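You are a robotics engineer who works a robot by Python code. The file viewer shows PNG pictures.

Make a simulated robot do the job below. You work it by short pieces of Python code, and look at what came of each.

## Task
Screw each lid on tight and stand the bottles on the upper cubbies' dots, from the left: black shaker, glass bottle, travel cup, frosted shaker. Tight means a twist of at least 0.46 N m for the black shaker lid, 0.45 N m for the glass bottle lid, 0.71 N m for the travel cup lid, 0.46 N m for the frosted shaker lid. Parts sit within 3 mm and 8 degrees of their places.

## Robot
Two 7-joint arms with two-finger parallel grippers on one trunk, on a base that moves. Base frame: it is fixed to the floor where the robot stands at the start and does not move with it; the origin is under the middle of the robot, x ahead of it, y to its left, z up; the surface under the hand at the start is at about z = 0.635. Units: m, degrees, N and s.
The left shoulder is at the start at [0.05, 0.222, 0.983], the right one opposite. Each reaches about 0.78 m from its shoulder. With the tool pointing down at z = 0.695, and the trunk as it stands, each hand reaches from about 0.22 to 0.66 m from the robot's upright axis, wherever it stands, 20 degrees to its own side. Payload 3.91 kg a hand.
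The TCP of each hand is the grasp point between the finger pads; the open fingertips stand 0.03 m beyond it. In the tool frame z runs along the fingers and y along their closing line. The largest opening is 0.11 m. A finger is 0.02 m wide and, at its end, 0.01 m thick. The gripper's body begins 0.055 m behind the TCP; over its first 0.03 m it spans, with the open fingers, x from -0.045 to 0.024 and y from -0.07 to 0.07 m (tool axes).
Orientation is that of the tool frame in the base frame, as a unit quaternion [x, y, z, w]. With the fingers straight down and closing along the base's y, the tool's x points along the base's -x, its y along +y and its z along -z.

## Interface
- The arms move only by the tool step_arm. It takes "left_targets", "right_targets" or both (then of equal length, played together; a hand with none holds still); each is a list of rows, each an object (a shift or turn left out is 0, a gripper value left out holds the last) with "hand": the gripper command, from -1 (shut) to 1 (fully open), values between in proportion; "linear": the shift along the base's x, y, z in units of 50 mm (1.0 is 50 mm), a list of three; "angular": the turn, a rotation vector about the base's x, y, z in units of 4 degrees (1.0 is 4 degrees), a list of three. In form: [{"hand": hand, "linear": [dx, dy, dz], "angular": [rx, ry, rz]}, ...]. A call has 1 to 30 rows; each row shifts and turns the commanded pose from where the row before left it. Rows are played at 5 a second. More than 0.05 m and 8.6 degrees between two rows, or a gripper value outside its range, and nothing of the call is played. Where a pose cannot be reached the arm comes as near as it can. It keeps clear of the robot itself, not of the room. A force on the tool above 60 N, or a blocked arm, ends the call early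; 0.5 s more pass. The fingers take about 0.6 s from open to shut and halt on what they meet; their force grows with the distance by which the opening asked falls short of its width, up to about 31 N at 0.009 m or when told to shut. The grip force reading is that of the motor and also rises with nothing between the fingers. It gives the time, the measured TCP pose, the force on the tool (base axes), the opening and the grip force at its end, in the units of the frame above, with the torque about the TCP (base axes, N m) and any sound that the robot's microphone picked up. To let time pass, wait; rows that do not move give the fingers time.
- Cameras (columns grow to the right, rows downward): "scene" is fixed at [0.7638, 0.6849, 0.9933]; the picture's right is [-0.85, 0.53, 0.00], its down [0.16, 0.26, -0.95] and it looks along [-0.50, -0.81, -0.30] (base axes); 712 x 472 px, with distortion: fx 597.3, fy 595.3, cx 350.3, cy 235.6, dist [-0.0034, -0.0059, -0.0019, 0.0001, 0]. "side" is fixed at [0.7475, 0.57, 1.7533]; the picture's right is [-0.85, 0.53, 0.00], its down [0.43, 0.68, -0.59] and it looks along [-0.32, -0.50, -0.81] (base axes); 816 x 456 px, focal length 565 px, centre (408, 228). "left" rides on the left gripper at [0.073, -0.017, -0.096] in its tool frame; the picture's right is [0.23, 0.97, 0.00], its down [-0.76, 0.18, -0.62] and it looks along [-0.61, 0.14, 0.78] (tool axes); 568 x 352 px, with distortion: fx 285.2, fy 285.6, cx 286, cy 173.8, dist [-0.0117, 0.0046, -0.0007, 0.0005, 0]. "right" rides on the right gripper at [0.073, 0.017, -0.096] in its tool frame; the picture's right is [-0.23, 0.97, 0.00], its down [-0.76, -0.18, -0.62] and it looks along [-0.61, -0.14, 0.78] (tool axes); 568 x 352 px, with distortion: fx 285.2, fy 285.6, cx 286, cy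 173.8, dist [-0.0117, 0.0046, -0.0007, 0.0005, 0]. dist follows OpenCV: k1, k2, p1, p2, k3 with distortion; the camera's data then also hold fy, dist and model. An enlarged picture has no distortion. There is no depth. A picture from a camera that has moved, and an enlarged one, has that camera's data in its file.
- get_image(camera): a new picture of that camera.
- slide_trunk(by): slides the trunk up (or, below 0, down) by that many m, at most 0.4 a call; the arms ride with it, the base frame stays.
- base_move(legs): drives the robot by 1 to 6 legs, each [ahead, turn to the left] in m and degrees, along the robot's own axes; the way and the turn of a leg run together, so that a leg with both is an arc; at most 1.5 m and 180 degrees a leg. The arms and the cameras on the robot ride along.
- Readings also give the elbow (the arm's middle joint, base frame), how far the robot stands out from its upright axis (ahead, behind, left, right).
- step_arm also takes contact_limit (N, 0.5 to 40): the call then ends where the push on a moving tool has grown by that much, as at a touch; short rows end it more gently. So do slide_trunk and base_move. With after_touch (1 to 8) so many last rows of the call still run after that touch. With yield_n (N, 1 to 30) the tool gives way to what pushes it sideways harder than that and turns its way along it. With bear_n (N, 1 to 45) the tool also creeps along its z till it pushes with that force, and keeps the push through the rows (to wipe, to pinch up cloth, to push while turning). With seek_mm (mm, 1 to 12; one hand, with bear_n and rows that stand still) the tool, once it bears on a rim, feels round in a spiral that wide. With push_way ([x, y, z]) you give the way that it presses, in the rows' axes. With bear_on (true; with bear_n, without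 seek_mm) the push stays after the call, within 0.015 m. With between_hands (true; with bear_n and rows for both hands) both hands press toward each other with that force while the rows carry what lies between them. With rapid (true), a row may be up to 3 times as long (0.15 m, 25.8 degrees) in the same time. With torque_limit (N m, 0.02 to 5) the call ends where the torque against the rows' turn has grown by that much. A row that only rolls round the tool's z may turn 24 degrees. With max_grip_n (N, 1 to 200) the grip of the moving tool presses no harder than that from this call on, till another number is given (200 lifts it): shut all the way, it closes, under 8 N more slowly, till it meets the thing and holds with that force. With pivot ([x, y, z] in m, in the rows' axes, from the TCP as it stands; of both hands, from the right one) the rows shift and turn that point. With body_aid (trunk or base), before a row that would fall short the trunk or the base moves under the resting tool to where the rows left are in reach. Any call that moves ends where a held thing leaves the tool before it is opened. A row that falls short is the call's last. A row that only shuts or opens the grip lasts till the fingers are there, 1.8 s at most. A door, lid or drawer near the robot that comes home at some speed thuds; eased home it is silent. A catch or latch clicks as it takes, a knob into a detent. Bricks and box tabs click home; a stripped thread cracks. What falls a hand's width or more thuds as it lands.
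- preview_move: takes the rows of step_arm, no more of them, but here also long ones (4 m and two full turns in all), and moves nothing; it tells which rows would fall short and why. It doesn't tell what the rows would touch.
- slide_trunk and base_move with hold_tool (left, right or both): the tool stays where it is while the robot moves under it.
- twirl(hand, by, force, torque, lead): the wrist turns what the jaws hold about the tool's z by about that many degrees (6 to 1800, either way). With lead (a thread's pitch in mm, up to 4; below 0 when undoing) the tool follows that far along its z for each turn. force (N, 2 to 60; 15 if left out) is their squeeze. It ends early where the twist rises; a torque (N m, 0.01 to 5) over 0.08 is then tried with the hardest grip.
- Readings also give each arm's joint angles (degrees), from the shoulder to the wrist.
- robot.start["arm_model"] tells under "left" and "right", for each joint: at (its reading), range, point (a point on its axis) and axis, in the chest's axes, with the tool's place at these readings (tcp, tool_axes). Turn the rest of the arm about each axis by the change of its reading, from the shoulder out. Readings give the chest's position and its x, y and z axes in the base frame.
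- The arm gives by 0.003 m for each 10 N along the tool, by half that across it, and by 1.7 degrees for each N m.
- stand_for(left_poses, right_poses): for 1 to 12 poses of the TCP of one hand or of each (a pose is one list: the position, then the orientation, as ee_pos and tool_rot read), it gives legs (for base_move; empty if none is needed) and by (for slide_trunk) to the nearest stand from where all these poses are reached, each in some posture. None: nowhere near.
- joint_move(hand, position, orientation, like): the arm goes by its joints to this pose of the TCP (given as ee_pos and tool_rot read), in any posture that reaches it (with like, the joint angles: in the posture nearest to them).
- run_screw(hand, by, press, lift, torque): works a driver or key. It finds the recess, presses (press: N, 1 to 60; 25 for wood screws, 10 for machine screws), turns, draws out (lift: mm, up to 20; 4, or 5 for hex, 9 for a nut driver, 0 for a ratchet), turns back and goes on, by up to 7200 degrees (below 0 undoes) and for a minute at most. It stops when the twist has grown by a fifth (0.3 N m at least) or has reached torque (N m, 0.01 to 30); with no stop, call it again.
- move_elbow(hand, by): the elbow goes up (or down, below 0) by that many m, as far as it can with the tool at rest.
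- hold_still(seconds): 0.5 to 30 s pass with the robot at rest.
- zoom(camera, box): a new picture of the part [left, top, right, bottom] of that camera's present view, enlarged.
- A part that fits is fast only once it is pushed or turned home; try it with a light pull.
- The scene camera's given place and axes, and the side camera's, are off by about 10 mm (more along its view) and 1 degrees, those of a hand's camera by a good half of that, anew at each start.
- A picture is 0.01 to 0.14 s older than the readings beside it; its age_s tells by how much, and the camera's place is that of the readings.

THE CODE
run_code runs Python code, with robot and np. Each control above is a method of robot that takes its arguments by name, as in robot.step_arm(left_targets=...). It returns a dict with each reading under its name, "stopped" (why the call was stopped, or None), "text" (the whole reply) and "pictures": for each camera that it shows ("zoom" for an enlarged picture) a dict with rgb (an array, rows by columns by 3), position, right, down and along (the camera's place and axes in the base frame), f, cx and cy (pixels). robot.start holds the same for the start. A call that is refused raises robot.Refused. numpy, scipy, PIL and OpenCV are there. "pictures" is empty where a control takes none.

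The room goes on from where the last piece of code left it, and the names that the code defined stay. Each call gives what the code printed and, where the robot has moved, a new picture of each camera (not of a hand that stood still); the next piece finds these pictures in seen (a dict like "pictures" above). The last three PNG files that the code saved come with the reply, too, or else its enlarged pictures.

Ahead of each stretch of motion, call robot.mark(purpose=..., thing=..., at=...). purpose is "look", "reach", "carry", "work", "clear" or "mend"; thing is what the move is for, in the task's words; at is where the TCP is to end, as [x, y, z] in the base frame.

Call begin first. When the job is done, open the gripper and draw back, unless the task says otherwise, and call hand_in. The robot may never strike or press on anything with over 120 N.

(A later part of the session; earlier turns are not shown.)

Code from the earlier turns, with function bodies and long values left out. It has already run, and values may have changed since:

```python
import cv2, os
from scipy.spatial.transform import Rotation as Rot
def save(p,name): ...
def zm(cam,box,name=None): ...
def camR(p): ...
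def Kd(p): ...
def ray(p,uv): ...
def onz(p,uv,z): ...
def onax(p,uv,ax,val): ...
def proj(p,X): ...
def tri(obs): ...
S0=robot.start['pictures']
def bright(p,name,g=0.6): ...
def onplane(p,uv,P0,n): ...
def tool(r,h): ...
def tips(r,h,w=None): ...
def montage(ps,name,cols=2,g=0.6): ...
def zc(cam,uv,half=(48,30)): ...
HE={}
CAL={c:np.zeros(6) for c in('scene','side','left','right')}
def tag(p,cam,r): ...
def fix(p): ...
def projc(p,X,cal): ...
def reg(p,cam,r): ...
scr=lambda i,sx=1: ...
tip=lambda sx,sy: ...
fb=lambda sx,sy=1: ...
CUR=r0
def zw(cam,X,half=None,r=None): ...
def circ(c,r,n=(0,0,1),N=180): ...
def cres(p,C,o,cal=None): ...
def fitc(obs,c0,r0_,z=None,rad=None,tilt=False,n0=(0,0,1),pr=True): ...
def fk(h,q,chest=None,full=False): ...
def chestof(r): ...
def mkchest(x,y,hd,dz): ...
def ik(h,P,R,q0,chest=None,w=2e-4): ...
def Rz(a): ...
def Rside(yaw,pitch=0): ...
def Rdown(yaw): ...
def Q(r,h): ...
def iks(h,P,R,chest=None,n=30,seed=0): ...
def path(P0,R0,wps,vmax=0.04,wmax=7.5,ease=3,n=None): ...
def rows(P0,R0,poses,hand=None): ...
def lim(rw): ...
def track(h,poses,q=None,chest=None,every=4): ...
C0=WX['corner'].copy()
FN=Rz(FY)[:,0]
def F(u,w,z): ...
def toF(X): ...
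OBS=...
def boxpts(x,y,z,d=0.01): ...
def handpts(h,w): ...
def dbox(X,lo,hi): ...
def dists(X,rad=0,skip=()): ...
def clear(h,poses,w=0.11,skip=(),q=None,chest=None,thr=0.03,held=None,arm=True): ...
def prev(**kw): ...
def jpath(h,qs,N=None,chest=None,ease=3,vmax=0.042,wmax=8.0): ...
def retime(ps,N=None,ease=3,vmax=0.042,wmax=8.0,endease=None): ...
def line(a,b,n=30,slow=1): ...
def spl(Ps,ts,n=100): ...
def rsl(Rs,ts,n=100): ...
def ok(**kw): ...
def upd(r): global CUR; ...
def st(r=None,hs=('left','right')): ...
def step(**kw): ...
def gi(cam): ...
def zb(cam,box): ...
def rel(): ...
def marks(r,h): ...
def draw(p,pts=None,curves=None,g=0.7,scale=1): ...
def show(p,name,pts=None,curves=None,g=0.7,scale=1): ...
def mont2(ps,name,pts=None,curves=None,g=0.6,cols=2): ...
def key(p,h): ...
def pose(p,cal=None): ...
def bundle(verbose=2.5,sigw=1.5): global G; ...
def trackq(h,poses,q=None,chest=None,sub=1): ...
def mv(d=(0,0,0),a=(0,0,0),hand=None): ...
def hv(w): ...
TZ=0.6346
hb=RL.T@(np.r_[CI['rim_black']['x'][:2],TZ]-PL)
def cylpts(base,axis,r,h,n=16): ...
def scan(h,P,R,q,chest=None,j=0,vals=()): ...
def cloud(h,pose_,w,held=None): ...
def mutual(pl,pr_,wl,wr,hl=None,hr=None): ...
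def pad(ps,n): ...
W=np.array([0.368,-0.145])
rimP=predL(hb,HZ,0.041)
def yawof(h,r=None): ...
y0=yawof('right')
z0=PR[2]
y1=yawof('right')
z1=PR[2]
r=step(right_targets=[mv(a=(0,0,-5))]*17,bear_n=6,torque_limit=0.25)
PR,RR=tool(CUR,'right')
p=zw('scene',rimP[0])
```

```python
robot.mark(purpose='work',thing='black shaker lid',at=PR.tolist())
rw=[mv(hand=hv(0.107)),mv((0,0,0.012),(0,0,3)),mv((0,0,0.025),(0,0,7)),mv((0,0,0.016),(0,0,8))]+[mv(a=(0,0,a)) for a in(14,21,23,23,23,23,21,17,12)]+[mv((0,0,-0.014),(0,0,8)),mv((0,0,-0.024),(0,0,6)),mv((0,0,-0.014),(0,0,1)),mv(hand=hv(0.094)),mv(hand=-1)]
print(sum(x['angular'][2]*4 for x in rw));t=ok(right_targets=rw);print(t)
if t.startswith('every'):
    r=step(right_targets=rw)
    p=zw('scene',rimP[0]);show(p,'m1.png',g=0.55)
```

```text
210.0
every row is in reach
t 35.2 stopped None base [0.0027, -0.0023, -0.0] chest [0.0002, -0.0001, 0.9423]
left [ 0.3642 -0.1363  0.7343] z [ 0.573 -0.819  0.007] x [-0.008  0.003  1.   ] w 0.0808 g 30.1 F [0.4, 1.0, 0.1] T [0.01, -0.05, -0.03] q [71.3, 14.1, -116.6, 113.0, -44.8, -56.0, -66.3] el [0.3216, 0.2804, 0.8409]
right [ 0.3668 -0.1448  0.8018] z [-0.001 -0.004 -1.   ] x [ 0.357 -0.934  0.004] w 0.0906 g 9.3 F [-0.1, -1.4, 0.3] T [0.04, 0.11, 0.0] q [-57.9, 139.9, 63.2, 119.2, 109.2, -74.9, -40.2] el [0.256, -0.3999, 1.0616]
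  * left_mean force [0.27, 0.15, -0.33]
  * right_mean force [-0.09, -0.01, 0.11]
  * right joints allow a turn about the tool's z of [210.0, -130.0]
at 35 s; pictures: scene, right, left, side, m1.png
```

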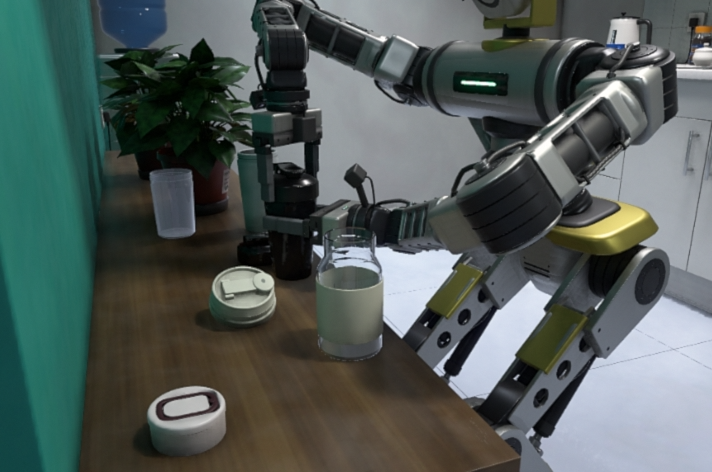

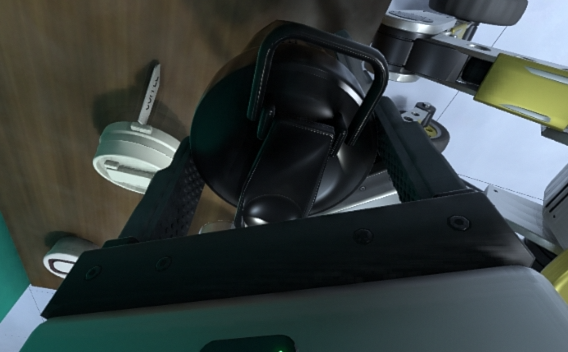

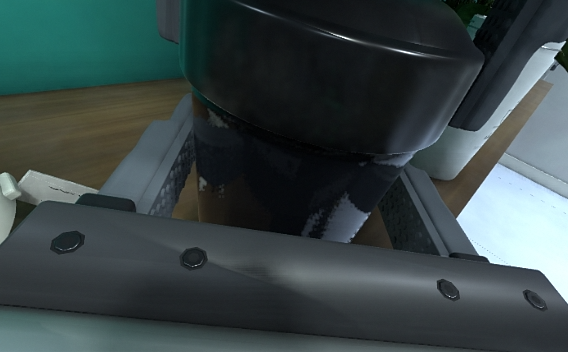

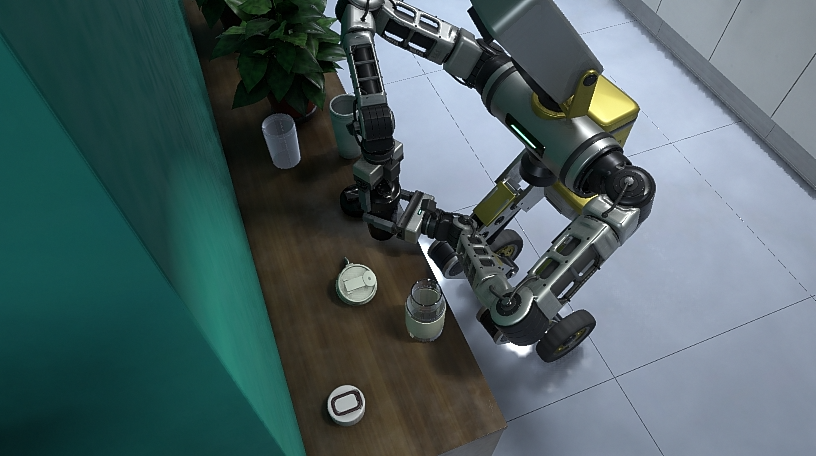

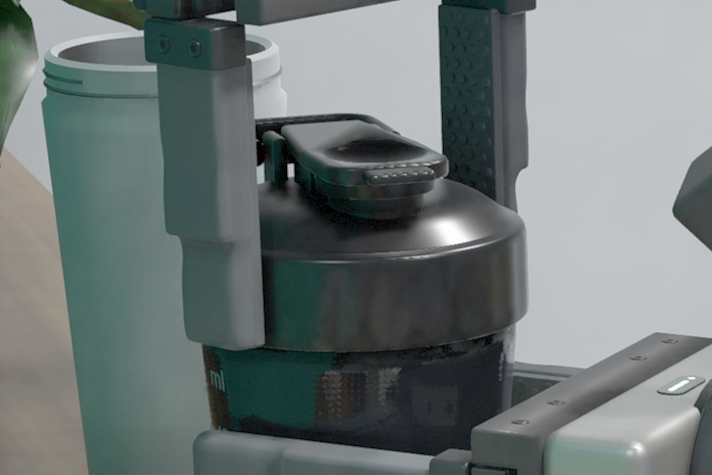

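```python
PR,RR=tool(CUR,'right');y1=yawof('right');z1=PR[2]
r=step(right_targets=[mv(a=(0,0,-3))]+[mv(a=(0,0,-6.5))]*29,bear_n=5,torque_limit=0.33)
PR,RR=tool(CUR,'right');print('turned',(y1-yawof('right'))%360,'dz',PR[2]-z1)
p=zw('scene',rimP[0]);show(p,'m1.png',g=0.55)
```

```text
t 36.8 stopped stopped in row 6 (right hand): the torque grew by the amount asked; the commanded pose is now the measured one base [0.0027, -0.0023, -0.0] chest [0.0002, -0.0001, 0.9423]
left [ 0.3645 -0.1362  0.7342] z [ 0.575 -0.818  0.004] x [-0.004  0.002  1.   ] w 0.0808 g 30.8 F [0.2, 0.2, 0.2] T [0.01, -0.06, 0.44] q [71.3, 14.1, -116.5, 113.1, -44.5, -56.2, -66.4] el [0.3244, 0.276, 0.8405]
right [ 0.3673 -0.145   0.8013] z [-0.004 -0.001 -1.   ] x [-0.021 -1.     0.001] w 0.0906 g 9.6 F [1.2, 0.3, 1.2] T [0.02, 0.03, -0.42] q [-55.3, 140.9, 59.9, 119.0, 110.9, -72.5, -19.2] el [0.2555, -0.3973, 1.0707]
  * right joints allow a turn about the tool's z of [190.0, -150.0]
  * stopped in row 6 (right hand) the torque grew by the amount asked; the commanded pose is now the measured one
turned 22.150522711230806 dz -0.0004999999999999449
at 37 s; pictures: scene, right, left, side, m1.png
```

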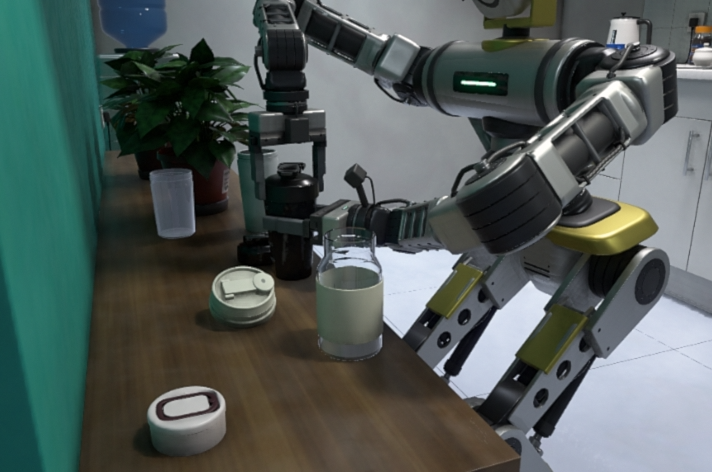

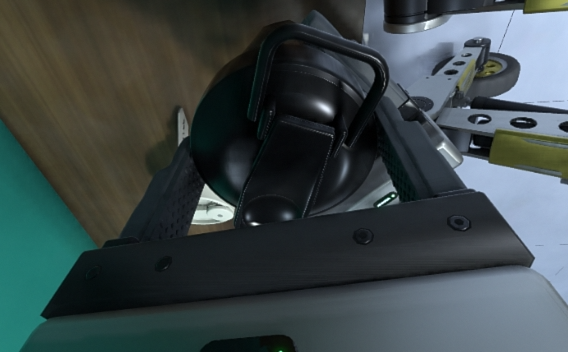

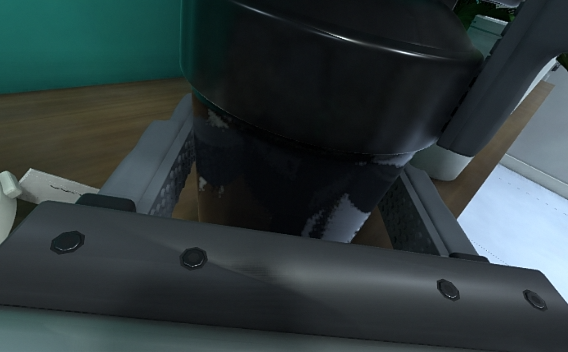

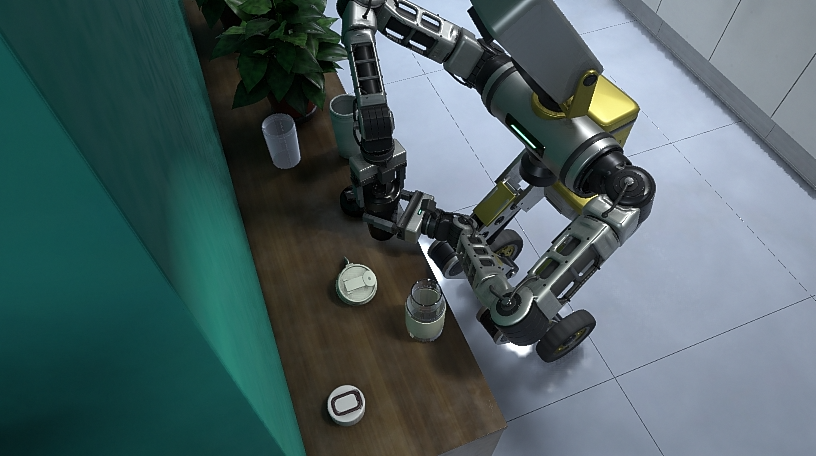

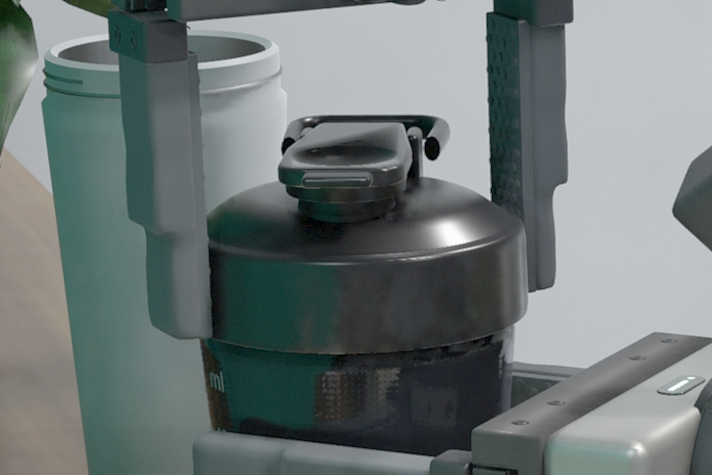

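```python
y1=yawof('right')
r=step(right_targets=[mv(hand=-1)]+[mv(a=(0,0,-1.5))]*5+[mv()]*2,max_grip_n=200,torque_limit=1.5)
print('turned',(y1-yawof('right'))%360)
```

```text
t 38.5 stopped None base [0.0027, -0.0023, -0.0] chest [0.0002, -0.0001, 0.9423]
left [ 0.364  -0.1362  0.7341] z [ 0.547 -0.837  0.005] x [-0.     0.005  1.   ] w 0.0808 g 30.7 F [0.6, 1.3, -0.4] T [-0.1, 0.03, -0.59] q [71.8, 14.8, -116.7, 112.9, -46.0, -53.9, -64.6] el [0.3248, 0.2822, 0.8442]
right [ 0.3667 -0.144   0.8002] z [-0.007 -0.001 -1.   ] x [-0.116 -0.993  0.002] w 0.0902 g 30.8 F [-1.3, -0.8, 0.2] T [0.0, 0.05, 0.63] q [-54.6, 141.4, 59.1, 119.0, 111.4, -72.0, -13.9] el [0.2545, -0.3975, 1.0727]
  * left_mean force [0.53, 1.64, -0.32]
  * right_mean force [-0.5, -1.71, 0.07]
  * right joints allow a turn about the tool's z of [190.0, -160.0]
turned 5.432390967065999
at 39 s; pictures: scene, right, left, side
```

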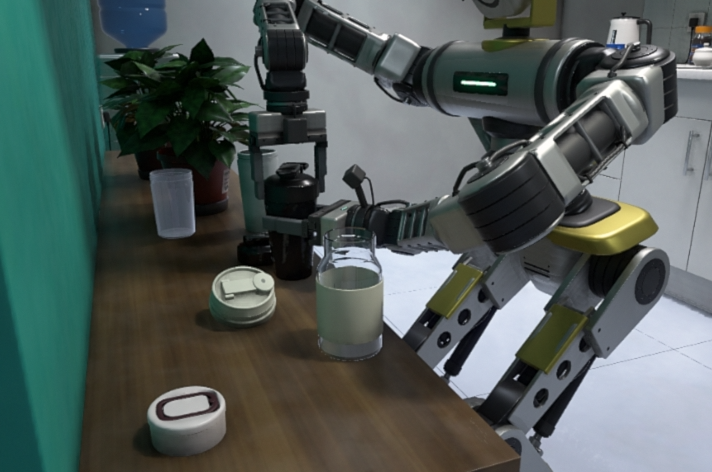

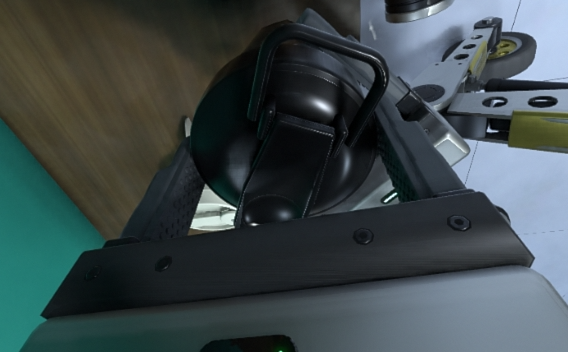

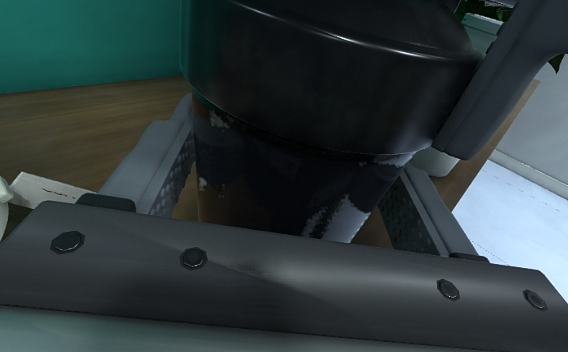

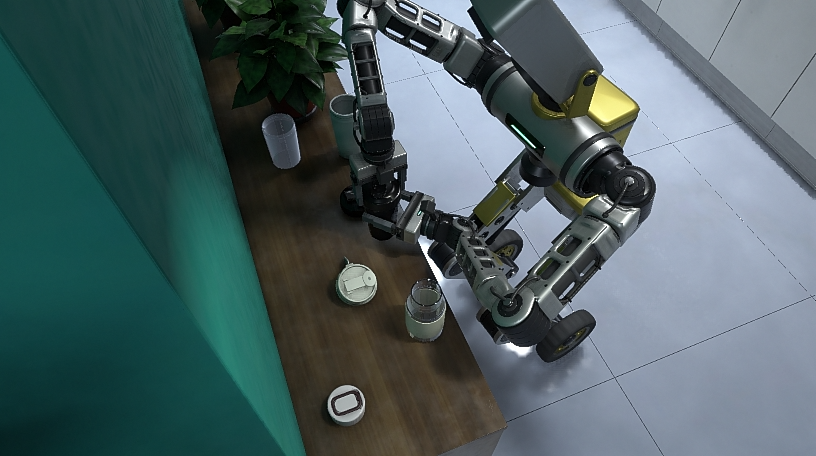

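```python
y1=yawof('right')
r=step(right_targets=[mv(a=(0,0,-1.0))]*2+[mv()]*2,torque_limit=0.6)
print('turned',(y1-yawof('right'))%360)
PL,RL=tool(CUR,'left');PR,RR=tool(CUR,'right')
B7=[zw('scene',np.r_[W,0.73],(105,70)),zw('scene',np.r_[W,0.65]),zw('side',np.r_[W,0.68]),zb('left',[150,0,500,217])]
baseP=(PL+RL@hb,0.031,RL[:,0]);mont2(B7,'m1.png',None,[circ(*baseP)],g=0.5)
```

```text
t 39.4 stopped None base [0.0027, -0.0023, -0.0] chest [0.0002, -0.0001, 0.9423]
left [ 0.3642 -0.1358  0.7341] z [ 0.547 -0.837  0.007] x [-0.003  0.006  1.   ] w 0.0808 g 31.2 F [0.4, 2.9, -1.4] T [-0.07, 0.06, -0.64] q [71.8, 14.9, -116.8, 112.9, -46.1, -53.8, -64.6] el [0.3248, 0.2822, 0.8442]
right [ 0.3668 -0.1438  0.8002] z [-0.005 -0.004 -1.   ] x [-0.152 -0.988  0.005] w 0.0902 g 30.2 F [-1.0, -2.9, 0.9] T [-0.14, 0.11, 0.65] q [-54.4, 141.5, 58.8, 119.0, 111.6, -71.7, -11.9] el [0.254, -0.3936, 1.0745]
  * left_mean force [0.91, 2.27, -0.81]
  * right_mean force [-1.02, -2.63, 0.83]
  * right joints allow a turn about the tool's z of [180.0, -160.0]
turned 2.1126907162502135
m1.png tile 816 475
at 39 s; pictures: scene, left, side, m1.png
```

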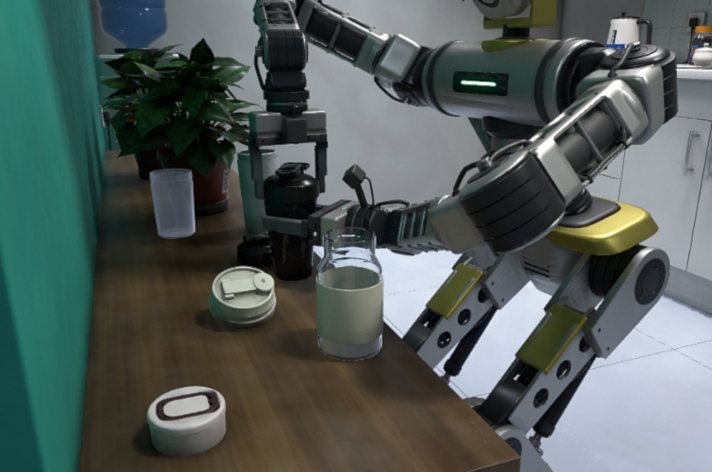

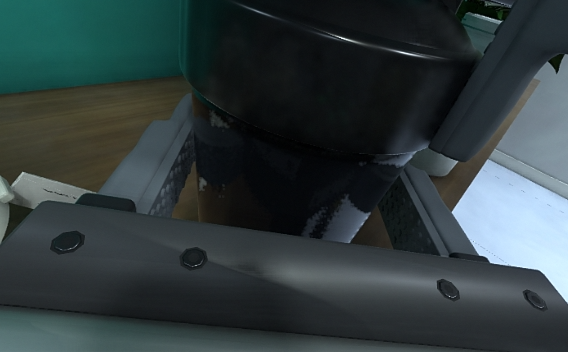

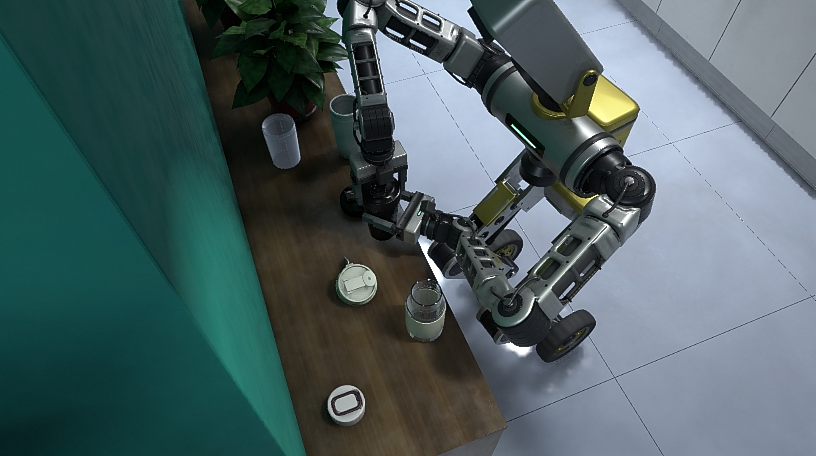

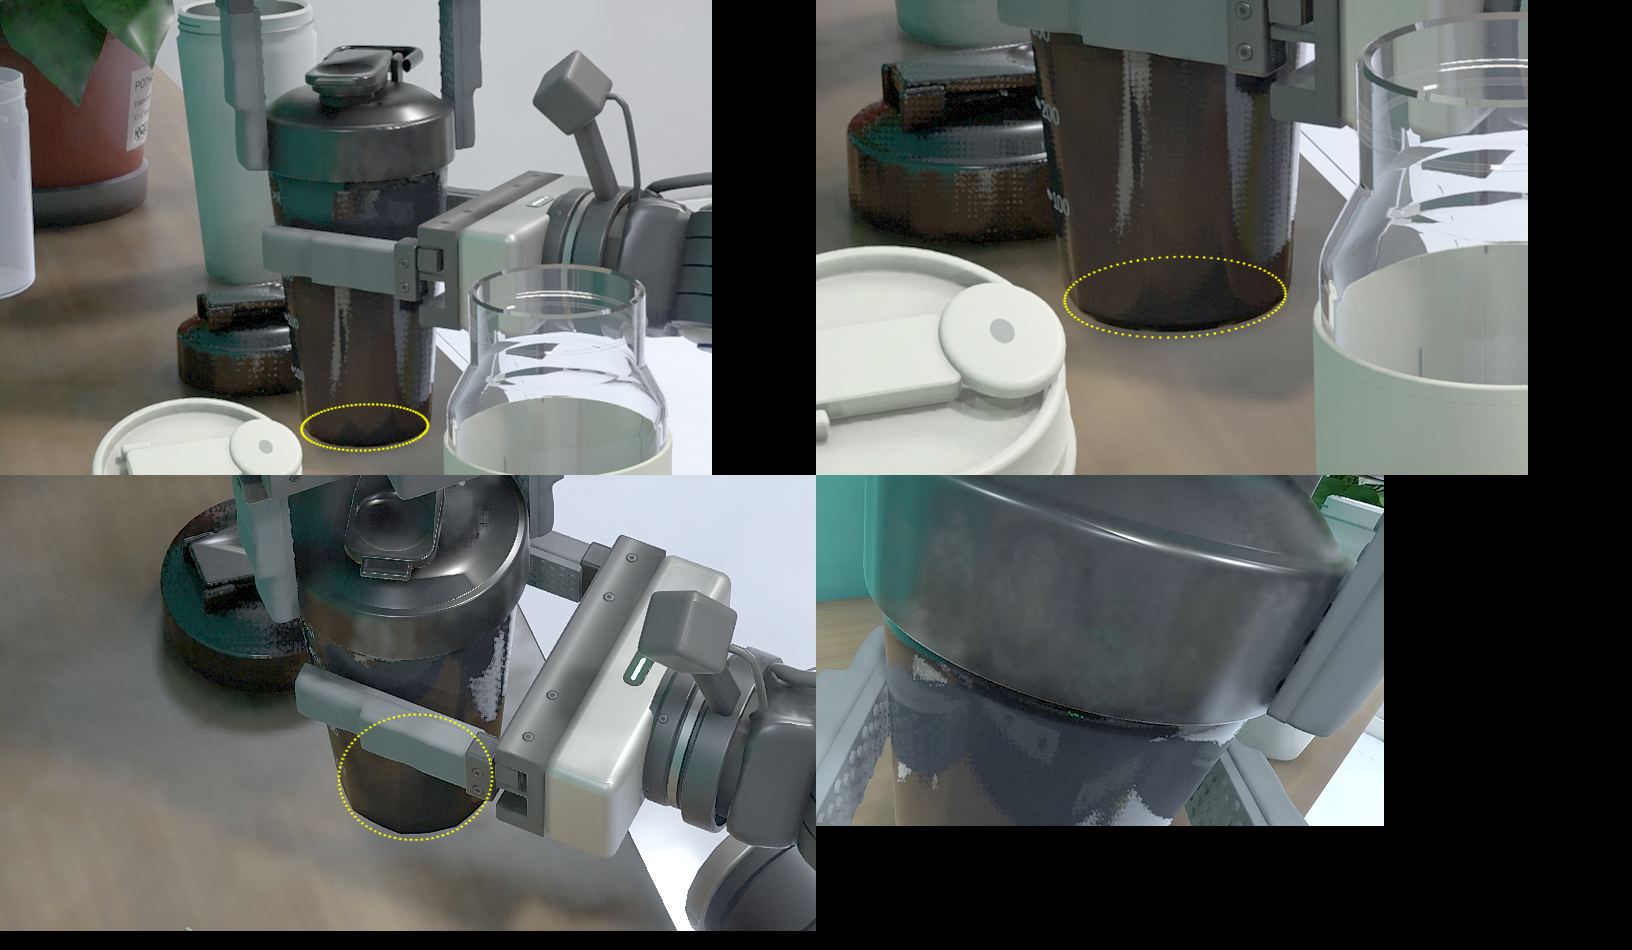

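```python
OBS.pop('black');heldB=np.vstack([cylpts(hb,(1,0,0),0.042,0.14),cylpts(hb+[0.133,0,0],(1,0,0),0.047,0.047)])
PRc=np.array([0.31,-0.28,0.885]);yr=yawof('right')
ps=list(zip(spl([PR,PR+[0,0,0.04],PR+[-0.012,-0.03,0.075],PRc],[0,0.22,0.45,1]),rsl([RR,RR,Rdown(15)],[0,0.3,1])))
pr_=[(PR,RR)]*2+retime(ps);N=len(pr_)
pl=[(PL,RL)]*7+retime([(PL,RL)]+line((PL,RL),(PL+[0,0,0.025],RL)),N=N-7)
print(lim(rows(PR,RR,pr_)));clear('right',pr_);mutual(pl,pr_,0.081,0.11,heldB,None)
rr=rows(PR,RR,pr_,[hv(0.10)]+[1]*(N-1));rl=rows(PL,RL,pl)
t=ok(left_targets=rl,right_targets=rr);print(t)
if t.startswith('every'):
    robot.mark(purpose='clear',thing='black shaker lid',at=PRc.tolist())
    r=step(left_targets=rl,right_targets=rr)
```

```text
(14, np.float64(0.0287), np.float64(8.0))
right clear: []
mutual [0.007 0.007 0.007 0.007 0.019 0.032 0.037 0.038 0.04  0.039 0.041 0.046 0.051 0.054]
every row is in reach
t 43.1 stopped None base [0.0027, -0.0023, -0.0] chest [0.0002, -0.0001, 0.9426]
left [ 0.364  -0.1369  0.7596] z [ 0.56  -0.828  0.004] x [-0.003  0.003  1.   ] w 0.0808 g 30.8 F [-0.4, 0.3, -1.5] T [0.0, 0.0, -0.05] q [74.3, 14.9, -114.8, 116.2, -40.6, -55.4, -68.2] el [0.3271, 0.2801, 0.8526]
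right [ 0.3118 -0.2813  0.8847] z [ 0.003  0.004 -1.   ] x [-0.972 -0.236 -0.004] w 0.11 g 0.0 F [0.9, 0.2, 0.5] T [0.04, -0.01, 0.01] q [-26.1, 111.8, 47.9, 126.6, 117.5, -93.2, 37.2] el [0.1174, -0.4931, 1.0482]
  * left joints allow a turn about the tool's z of [140.0, -240.0]
  * right joints allow a turn about the tool's z of [160.0, -210.0]
at 43 s; pictures: scene, right, left, side
```

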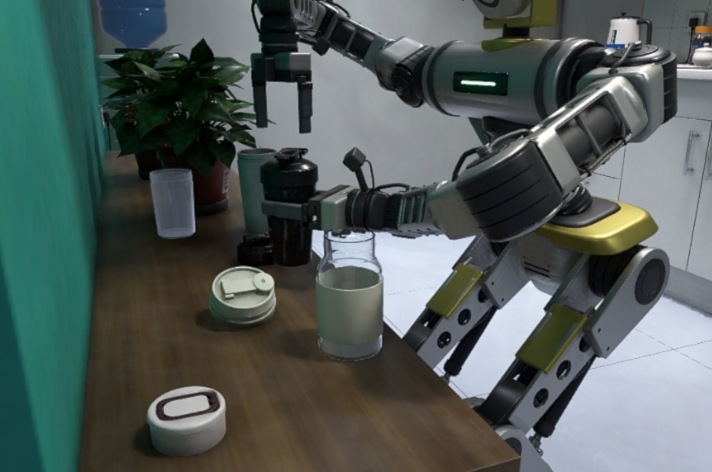

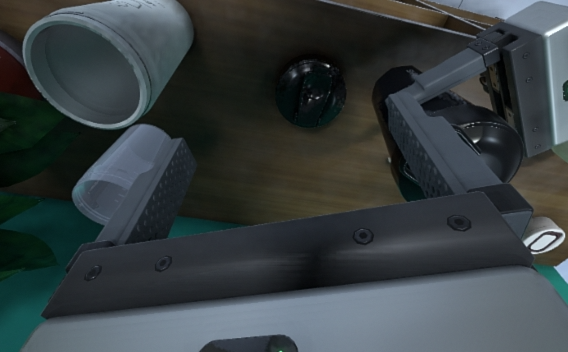

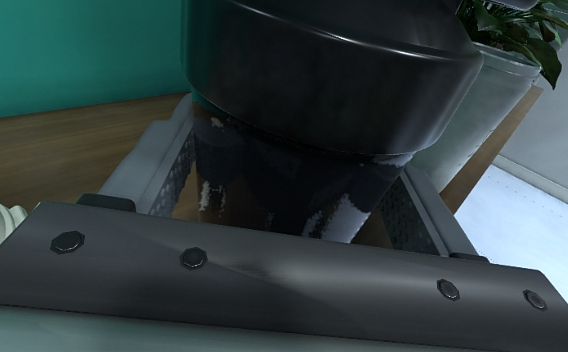

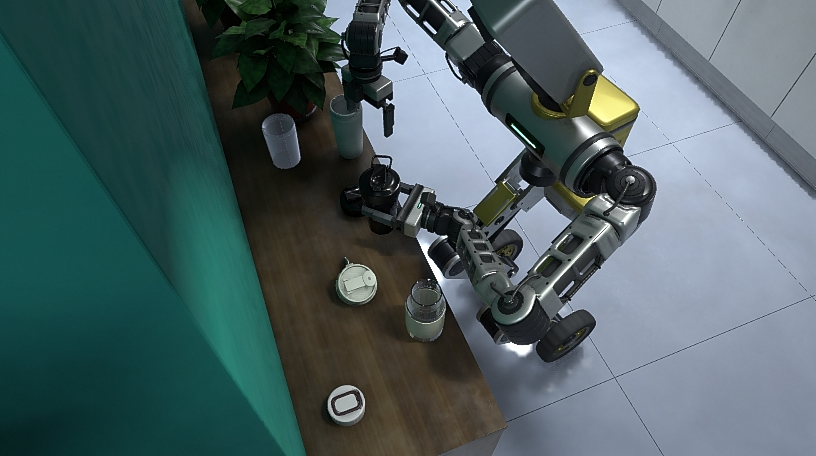

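```python
robot.mark(purpose='carry',thing='black shaker',at=[0.184,-0.137,0.76])
r=upd(robot.base_move(legs=[[-0.18,0]]));st();print(r['stands out'])
```

```text
t 44.7 stopped None base [-0.1805, -0.0021, -0.2] chest [-0.1804, 0.0008, 0.9433]
left [ 0.1857 -0.1384  0.7598] z [ 0.562 -0.827  0.006] x [-0.004  0.005  1.   ] w 0.0808 g 31.4 F [-0.3, -0.6, -1.8] T [0.03, 0.01, 0.04] q [74.3, 14.9, -114.8, 116.2, -40.6, -55.4, -68.1] el [0.1489, 0.2828, 0.8552]
right [ 0.1334 -0.2806  0.8852] z [ 0.003  0.004 -1.   ] x [-0.971 -0.238 -0.004] w 0.11 g 0.0 F [-0.7, 0.5, 0.0] T [0.0, 0.04, -0.03] q [-26.1, 111.9, 47.9, 126.6, 117.5, -93.2, 37.1] el [-0.0621, -0.4919, 1.0471]
[0.423, 0.293, 0.345, 0.563]
at 45 s; pictures: scene, right, left, side
```

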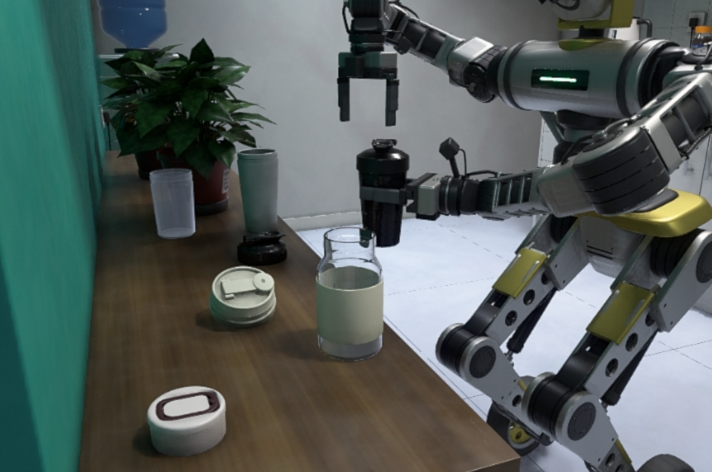

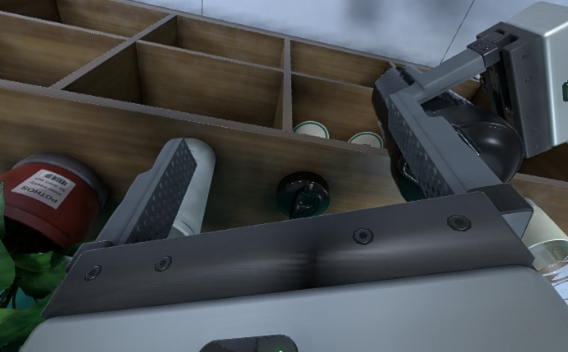

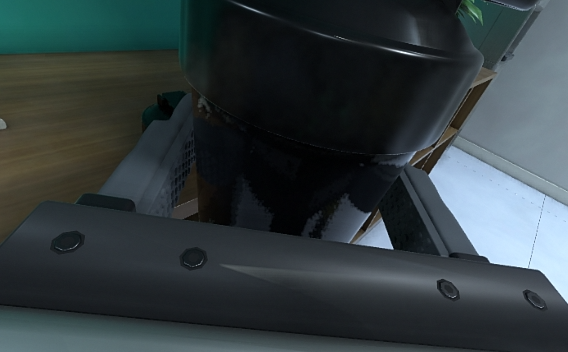

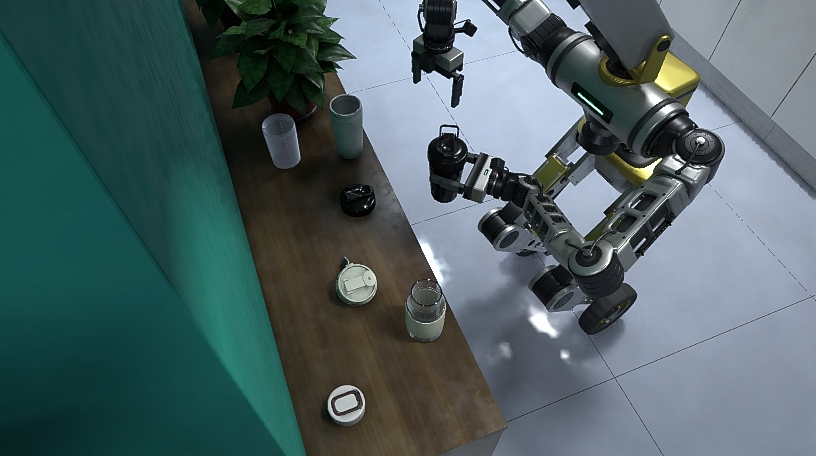

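```python
r2=CUR
D1=[zb('right',[270,40,420,170]),zb('right',[448,110,568,210]),zb('right',[40,0,240,124])]
montage(D1,'m1.png',g=0.6)
print([p['rgb'].shape for p in D1])
```

```text
m1.png tile 568 351
[(351, 568, 3), (351, 568, 3), (351, 568, 3)]
at 45 s; pictures: m1.png
```

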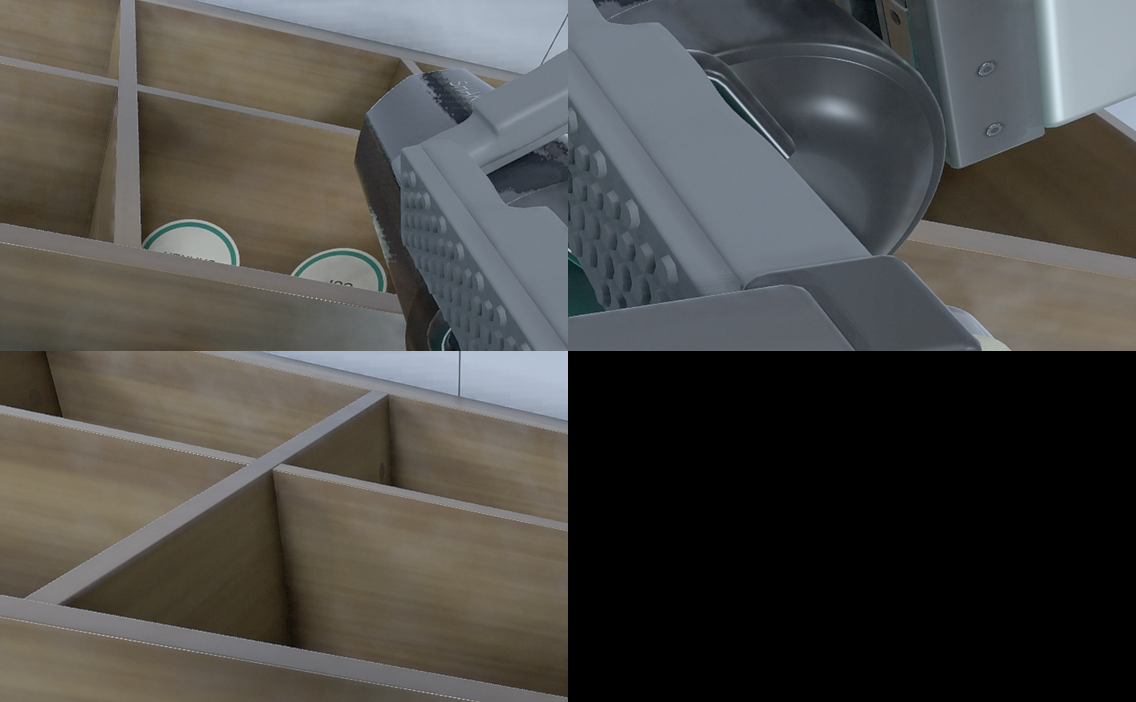

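```python
print('top edge',toF(onz(D1[0],[(0,243),(400,313)],TZ)),toF(onplane(D1[0],[(0,222),(390,292)],C0,FN)))
for rec in(0.005,0.01,0.015):
    print(rec,toF(onplane(D1[0],[(138,92),(118,86),(141,247),(114,241)],C0+FN*rec,FN)).round(3).tolist(),toF(onplane(D1[2],[(273,119),(249,114),(60,254),(25,247)],C0+FN*rec,FN)).round(3).tolist())
for z in(0.32,0.33,0.34):
    a=fitc([(D1[0],dict(R=240,T=219,p=[(143,243),(160,226),(220,227)]))],F(0.58,0.19,z),0.04,z=z,pr=False);b=fitc([(D1[0],dict(R=388,T=248,p=[(292,273),(310,256),(370,254)]))],F(0.45,0.19,z),0.04,z=z,pr=False)
    print(z,toF(a[0]),a[1],toF(b[0]),b[1])
```

```text
top edge [[0.7456 0.0001 0.6346]
 [0.5188 0.0002 0.6346]] [[ 0.7484 -0.      0.6129]
 [ 0.519  -0.      0.6136]]
0.005 [[0.666, 0.005, 0.351], [0.684, 0.005, 0.346], [0.667, 0.005, 0.604], [0.683, 0.005, 0.603]] [[1.004, 0.005, 0.346], [1.022, 0.005, 0.346], [1.005, 0.005, 0.603], [1.022, 0.005, 0.602]]
0.01 [[0.665, 0.01, 0.336], [0.683, 0.01, 0.332], [0.666, 0.01, 0.595], [0.683, 0.01, 0.594]] [[1.011, 0.01, 0.331], [1.029, 0.01, 0.331], [1.012, 0.01, 0.594], [1.029, 0.01, 0.593]]
0.015 [[0.664, 0.015, 0.322], [0.682, 0.015, 0.317], [0.665, 0.015, 0.587], [0.682, 0.015, 0.585]] [[1.017, 0.015, 0.317], [1.035, 0.015, 0.317], [1.018, 0.015, 0.585], [1.036, 0.015, 0.584]]
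0.32 [0.5774 0.1785 0.32  ] 0.05299661672447809 [0.4183 0.1804 0.32  ] 0.054235560944496726
0.33 [0.5795 0.1727 0.33  ] 0.05220770248221486 [0.4228 0.1745 0.33  ] 0.05342820359903332
0.34 [0.5816 0.1668 0.34  ] 0.05141878823778325 [0.4273 0.1686 0.34  ] 0.05262084628320581
at 45 s; pictures: none, as the robot has not moved
```

```python
SHELF=0.335;DIV=[0.009,0.341,0.674,1.015,1.35]
DOT=[F(0.095,0.171,SHELF),F(0.25,0.171,SHELF),F(0.425,0.171,SHELF),F(0.58,0.171,SHELF)]
from matplotlib.path import Path as MP
```

```text
Traceback (most recent call last):
  File "code54", line 4, in <module>
    from matplotlib.path import Path as MP
ModuleNotFoundError: No module named 'matplotlib'
at 45 s; pictures: none, as the robot has not moved
```

```python
freeL=[np.array([(0,0),(175,0),(177,75),(186,90),(165,117),(138,128),(96,190),(78,194),(40,198),(0,238)],np.float32),np.array([(490,45),(448,135),(415,165),(442,172),(475,246),(520,258),(568,315),(568,0),(475,0)],np.float32)]
def fakecam(h,P,R):
    p=dict(S0[h]);d=CAL[h];o=P+R@HE[h][0];Rc=R@HE[h][1];p['position']=o+Rc@d[:3];p['right'],p['down'],p['along']=(Rc@Rot.from_rotvec(d[3:]).as_matrix()).T;return p
def visible(h,P,R,X,free):
    p=fakecam(h,P,R);uv=proj(p,X);o=toF(p['position']);Xf=toF(X)
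    t=(0.01-o[1])/(Xf[:,1]-o[1]);E=o+(Xf-o)*t[:,None]
    k=np.searchsorted(DIV,Xf[:,0].mean())
    okk=((E[:,2]<0.61)&(E[:,0]>DIV[k-1]+0.01)&(E[:,0]<DIV[k]-0.01))|(o[1]>0)
    inn=np.array([any(cv2.pointPolygonTest(f,(float(a),float(b)),False)>0 for f in free) for a,b in uv])
    return (okk&inn).mean(),uv.mean(0)
for u in(0.35,0.3,0.25,0.2,0.15):
    for zb_ in(0.42,0.38):
        s=''
        for yaw in(-55,-45,-35,-25,-15):
            R=Rside(yaw);P=F(u,-0.07,zb_)-R@hb
            v,uv=visible('left',P,R,circ(DOT[0],0.052,N=36),freeL);v2,_=visible('left',P,R,circ(DOT[1],0.052,N=36),freeL)
            s+='  y%d: %.1f/%.1f (%d,%d)'%(yaw,v,v2,*uv)
        print(u,zb_,s)
```

```text
0.35 0.42   y-55: 0.0/0.3 (-376,318)  y-45: 0.0/0.5 (-189,230)  y-35: 0.0/0.5 (-84,184)  y-25: 0.5/0.3 (-8,155)  y-15: 1.0/0.0 (52,138)
0.35 0.38   y-55: 0.0/0.5 (-529,291)  y-45: 0.0/0.8 (-242,194)  y-35: 0.0/0.7 (-111,150)  y-25: 0.4/0.6 (-24,125)  y-15: 0.8/0.2 (43,110)
0.3 0.42   y-55: 0.0/0.5 (-185,264)  y-45: 0.0/0.4 (-86,211)  y-35: 0.5/0.2 (-14,178)  y-25: 0.8/0.0 (44,157)  y-15: 0.8/0.0 (94,143)
0.3 0.38   y-55: 0.0/0.7 (-242,230)  y-45: 0.0/0.6 (-116,178)  y-35: 0.4/0.5 (-31,147)  y-25: 0.7/0.1 (33,128)  y-15: 1.0/0.0 (88,117)
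0.25 0.42   y-55: 0.2/0.4 (-74,232)  y-45: 0.3/0.1 (-8,196)  y-35: 0.7/0.0 (45,173)  y-25: 0.7/0.0 (92,158)  y-15: 0.4/0.0 (134,148)
0.25 0.38   y-55: 0.0/0.6 (-105,199)  y-45: 0.4/0.4 (-27,165)  y-35: 0.7/0.0 (34,144)  y-25: 0.9/0.0 (86,131)  y-15: 0.6/0.0 (131,123)
0.2 0.42   y-55: 0.3/0.0 (3,209)  y-45: 0.5/0.0 (53,185)  y-35: 0.5/0.0 (97,169)  y-25: 0.4/0.0 (136,159)  y-15: 0.0/0.0 (172,153)
0.2 0.38   y-55: 0.5/0.4 (-13,178)  y-45: 0.8/0.0 (42,156)  y-35: 0.8/0.0 (91,142)  y-25: 0.6/0.0 (133,133)  y-15: 0.3/0.0 (171,129)
0.15 0.42   y-55: 0.5/0.0 (65,191)  y-45: 0.4/0.0 (105,175)  y-35: 0.3/0.0 (143,165)  y-25: 0.0/0.0 (177,160)  y-15: 0.0/0.0 (208,158)
0.15 0.38   y-55: 0.7/0.1 (54,162)  y-45: 0.6/0.0 (100,148)  y-35: 0.5/0.0 (140,139)  y-25: 0.2/0.0 (176,135)  y-15: 0.0/0.0 (210,134)
at 45 s; pictures: none, as the robot has not moved
```

```python
print(CUR['trunk travel left (down, up)'])
robot.mark(purpose='carry',thing='black shaker',at=[0.186,-0.138,0.58])
r=upd(robot.slide_trunk(by=-0.18));st();print(r['stands out'],r['trunk travel left (down, up)'])
```

```text
[-0.184, 0.298]
t 47.5 stopped None base [-0.1795, -0.0012, -0.2] chest [-0.1801, 0.0002, 0.7626]
left [ 0.1859 -0.138   0.581 ] z [ 0.563 -0.826  0.006] x [-0.004  0.004  1.   ] w 0.0808 g 30.9 F [-0.1, -0.1, -2.2] T [0.03, -0.03, 0.02] q [74.4, 14.9, -114.8, 116.2, -40.6, -55.4, -68.2] el [0.1489, 0.2819, 0.6757]
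right [ 0.1328 -0.2812  0.7059] z [ 0.004  0.002 -1.   ] x [-0.971 -0.238 -0.004] w 0.11 g 0.1 F [-0.4, 0.0, -0.2] T [-0.02, 0.02, 0.0] q [-26.1, 111.9, 47.9, 126.6, 117.5, -93.2, 37.0] el [-0.0625, -0.493, 0.8703]
[0.424, 0.293, 0.345, 0.563] [-0.004, 0.478]
at 47 s; pictures: scene, right, left, side
```

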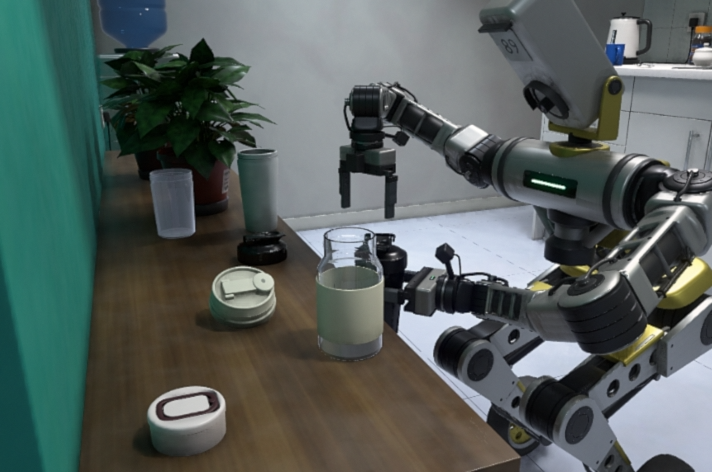

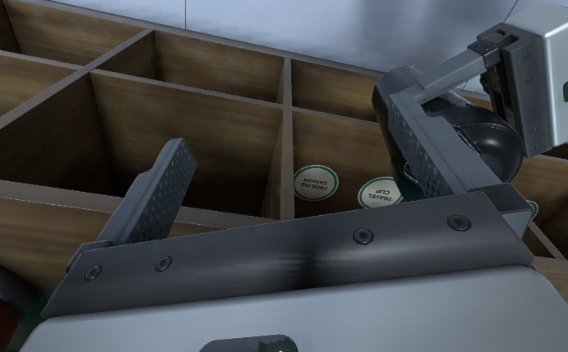

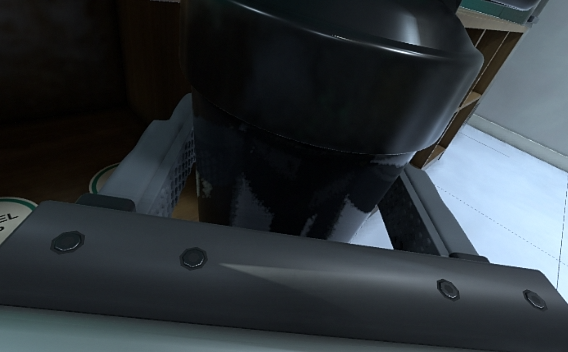

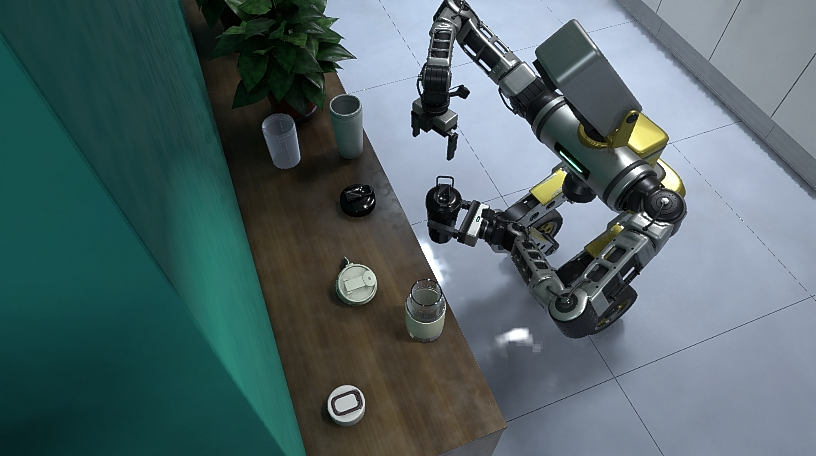

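```python
r3=CUR
D2=[zc('right',(316,183)),zc('right',(385,193)),zc('right',(525,210)),zc('left',(48,205)),zc('left',(110,180)),zb('right',[240,40,400,140])]
for p,c in zip(D2[:5],['right']*3+['left']*2): fix(reg(p,c,CUR))
montage(D2,'m1.png',g=0.6)
```

```text
m1.png tile 568 351
at 47 s; pictures: m1.png
```

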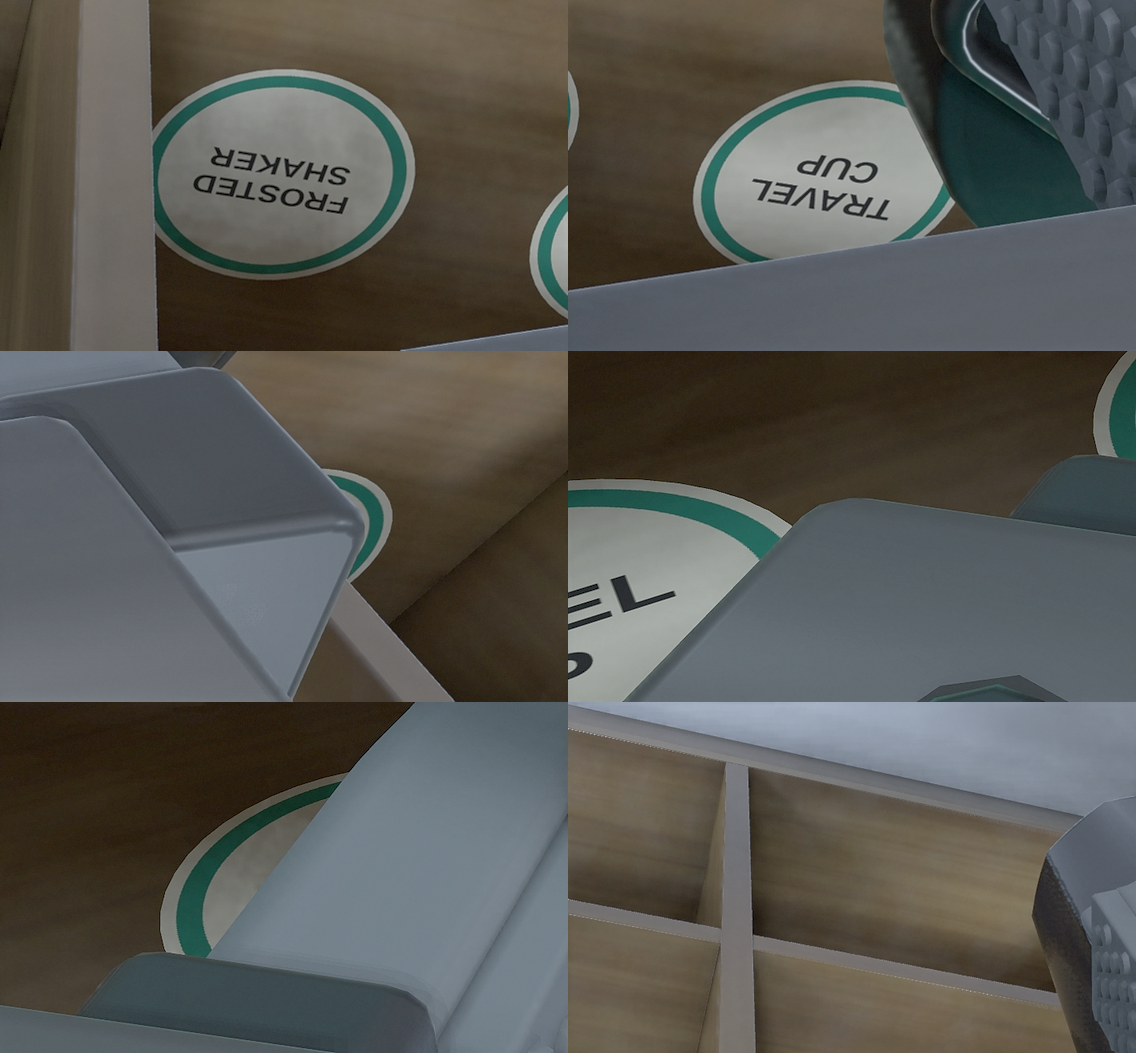

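```python
o4=[(D2[0],dict(R=415,T=69,B=280,p=[(155,125),(160,241)])),(D2[4],dict(L=160,p=[(200,139),(260,101),(340,72)])),(D1[0],dict(R=240,T=219,p=[(143,243),(160,226),(220,227)]))]
o3=[(D2[1],dict(L=125,T=80,p=[(160,259),(385,211)])),(D2[3],dict(T=128,p=[(150,137),(220,171)])),(D1[0],dict(R=388,T=248,p=[(292,273),(310,256),(370,254)]))]
d4=fitc(o4,DOT[3],0.052);d3=fitc(o3,DOT[2],0.052);print(toF(d4[0]),toF(d3[0]))
Lx=tri([(D2[1],(184,199)),(D2[3],(108,244))]);print('L tip',Lx,toF(Lx[0]))
zs=(d4[0][2]+d3[0][2])/2
dd=fitc([(D2[2],dict(R=392,T=118,p=[(352,227),(380,197),(370,130)]))],F(0.1,0.17,zs),0.052,z=zs,rad=d4[1]);print(toF(dd[0]))
print(toF(onz(D2[2],[(568,120),(390,275)],zs)),toF(onz(D2[5],[(186,250),(488,306)],zs)))
```

```text
c [ 0.4466 -0.2172  0.3556] dia 0.1019 n  res [ 2.3  0.1  2.8 -0.5  0.9 -0.  -2.2 -0.  -0.8 -0.9  0.8  1.3 -0.8 -1.6]
c [ 0.4744 -0.0687  0.356 ] dia 0.1017 n  res [ 0.5 -0.   0.7  1.3  0.4 -2.3  2.2 -1.1  0.4  0.1 -1.2 -1.1]
[0.586  0.1598 0.3556] [0.4349 0.1596 0.356 ]
L tip (array([ 0.4799, -0.0977,  0.3541]), array([0.0029, 0.0029])) [0.4623 0.1703 0.3541]
c [0.5364 0.2534 0.3558] dia 0.1019 n  res [-1.4 -1.6  1.8  0.4 -0.2]
[0.1069 0.1609 0.3558]
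[[0.0206 0.0929 0.3558]
 [0.0204 0.1841 0.3558]] [[0.6679 0.0047 0.3558]
 [0.5082 0.0043 0.3558]]
at 47 s; pictures: none, as the robot has not moved
```

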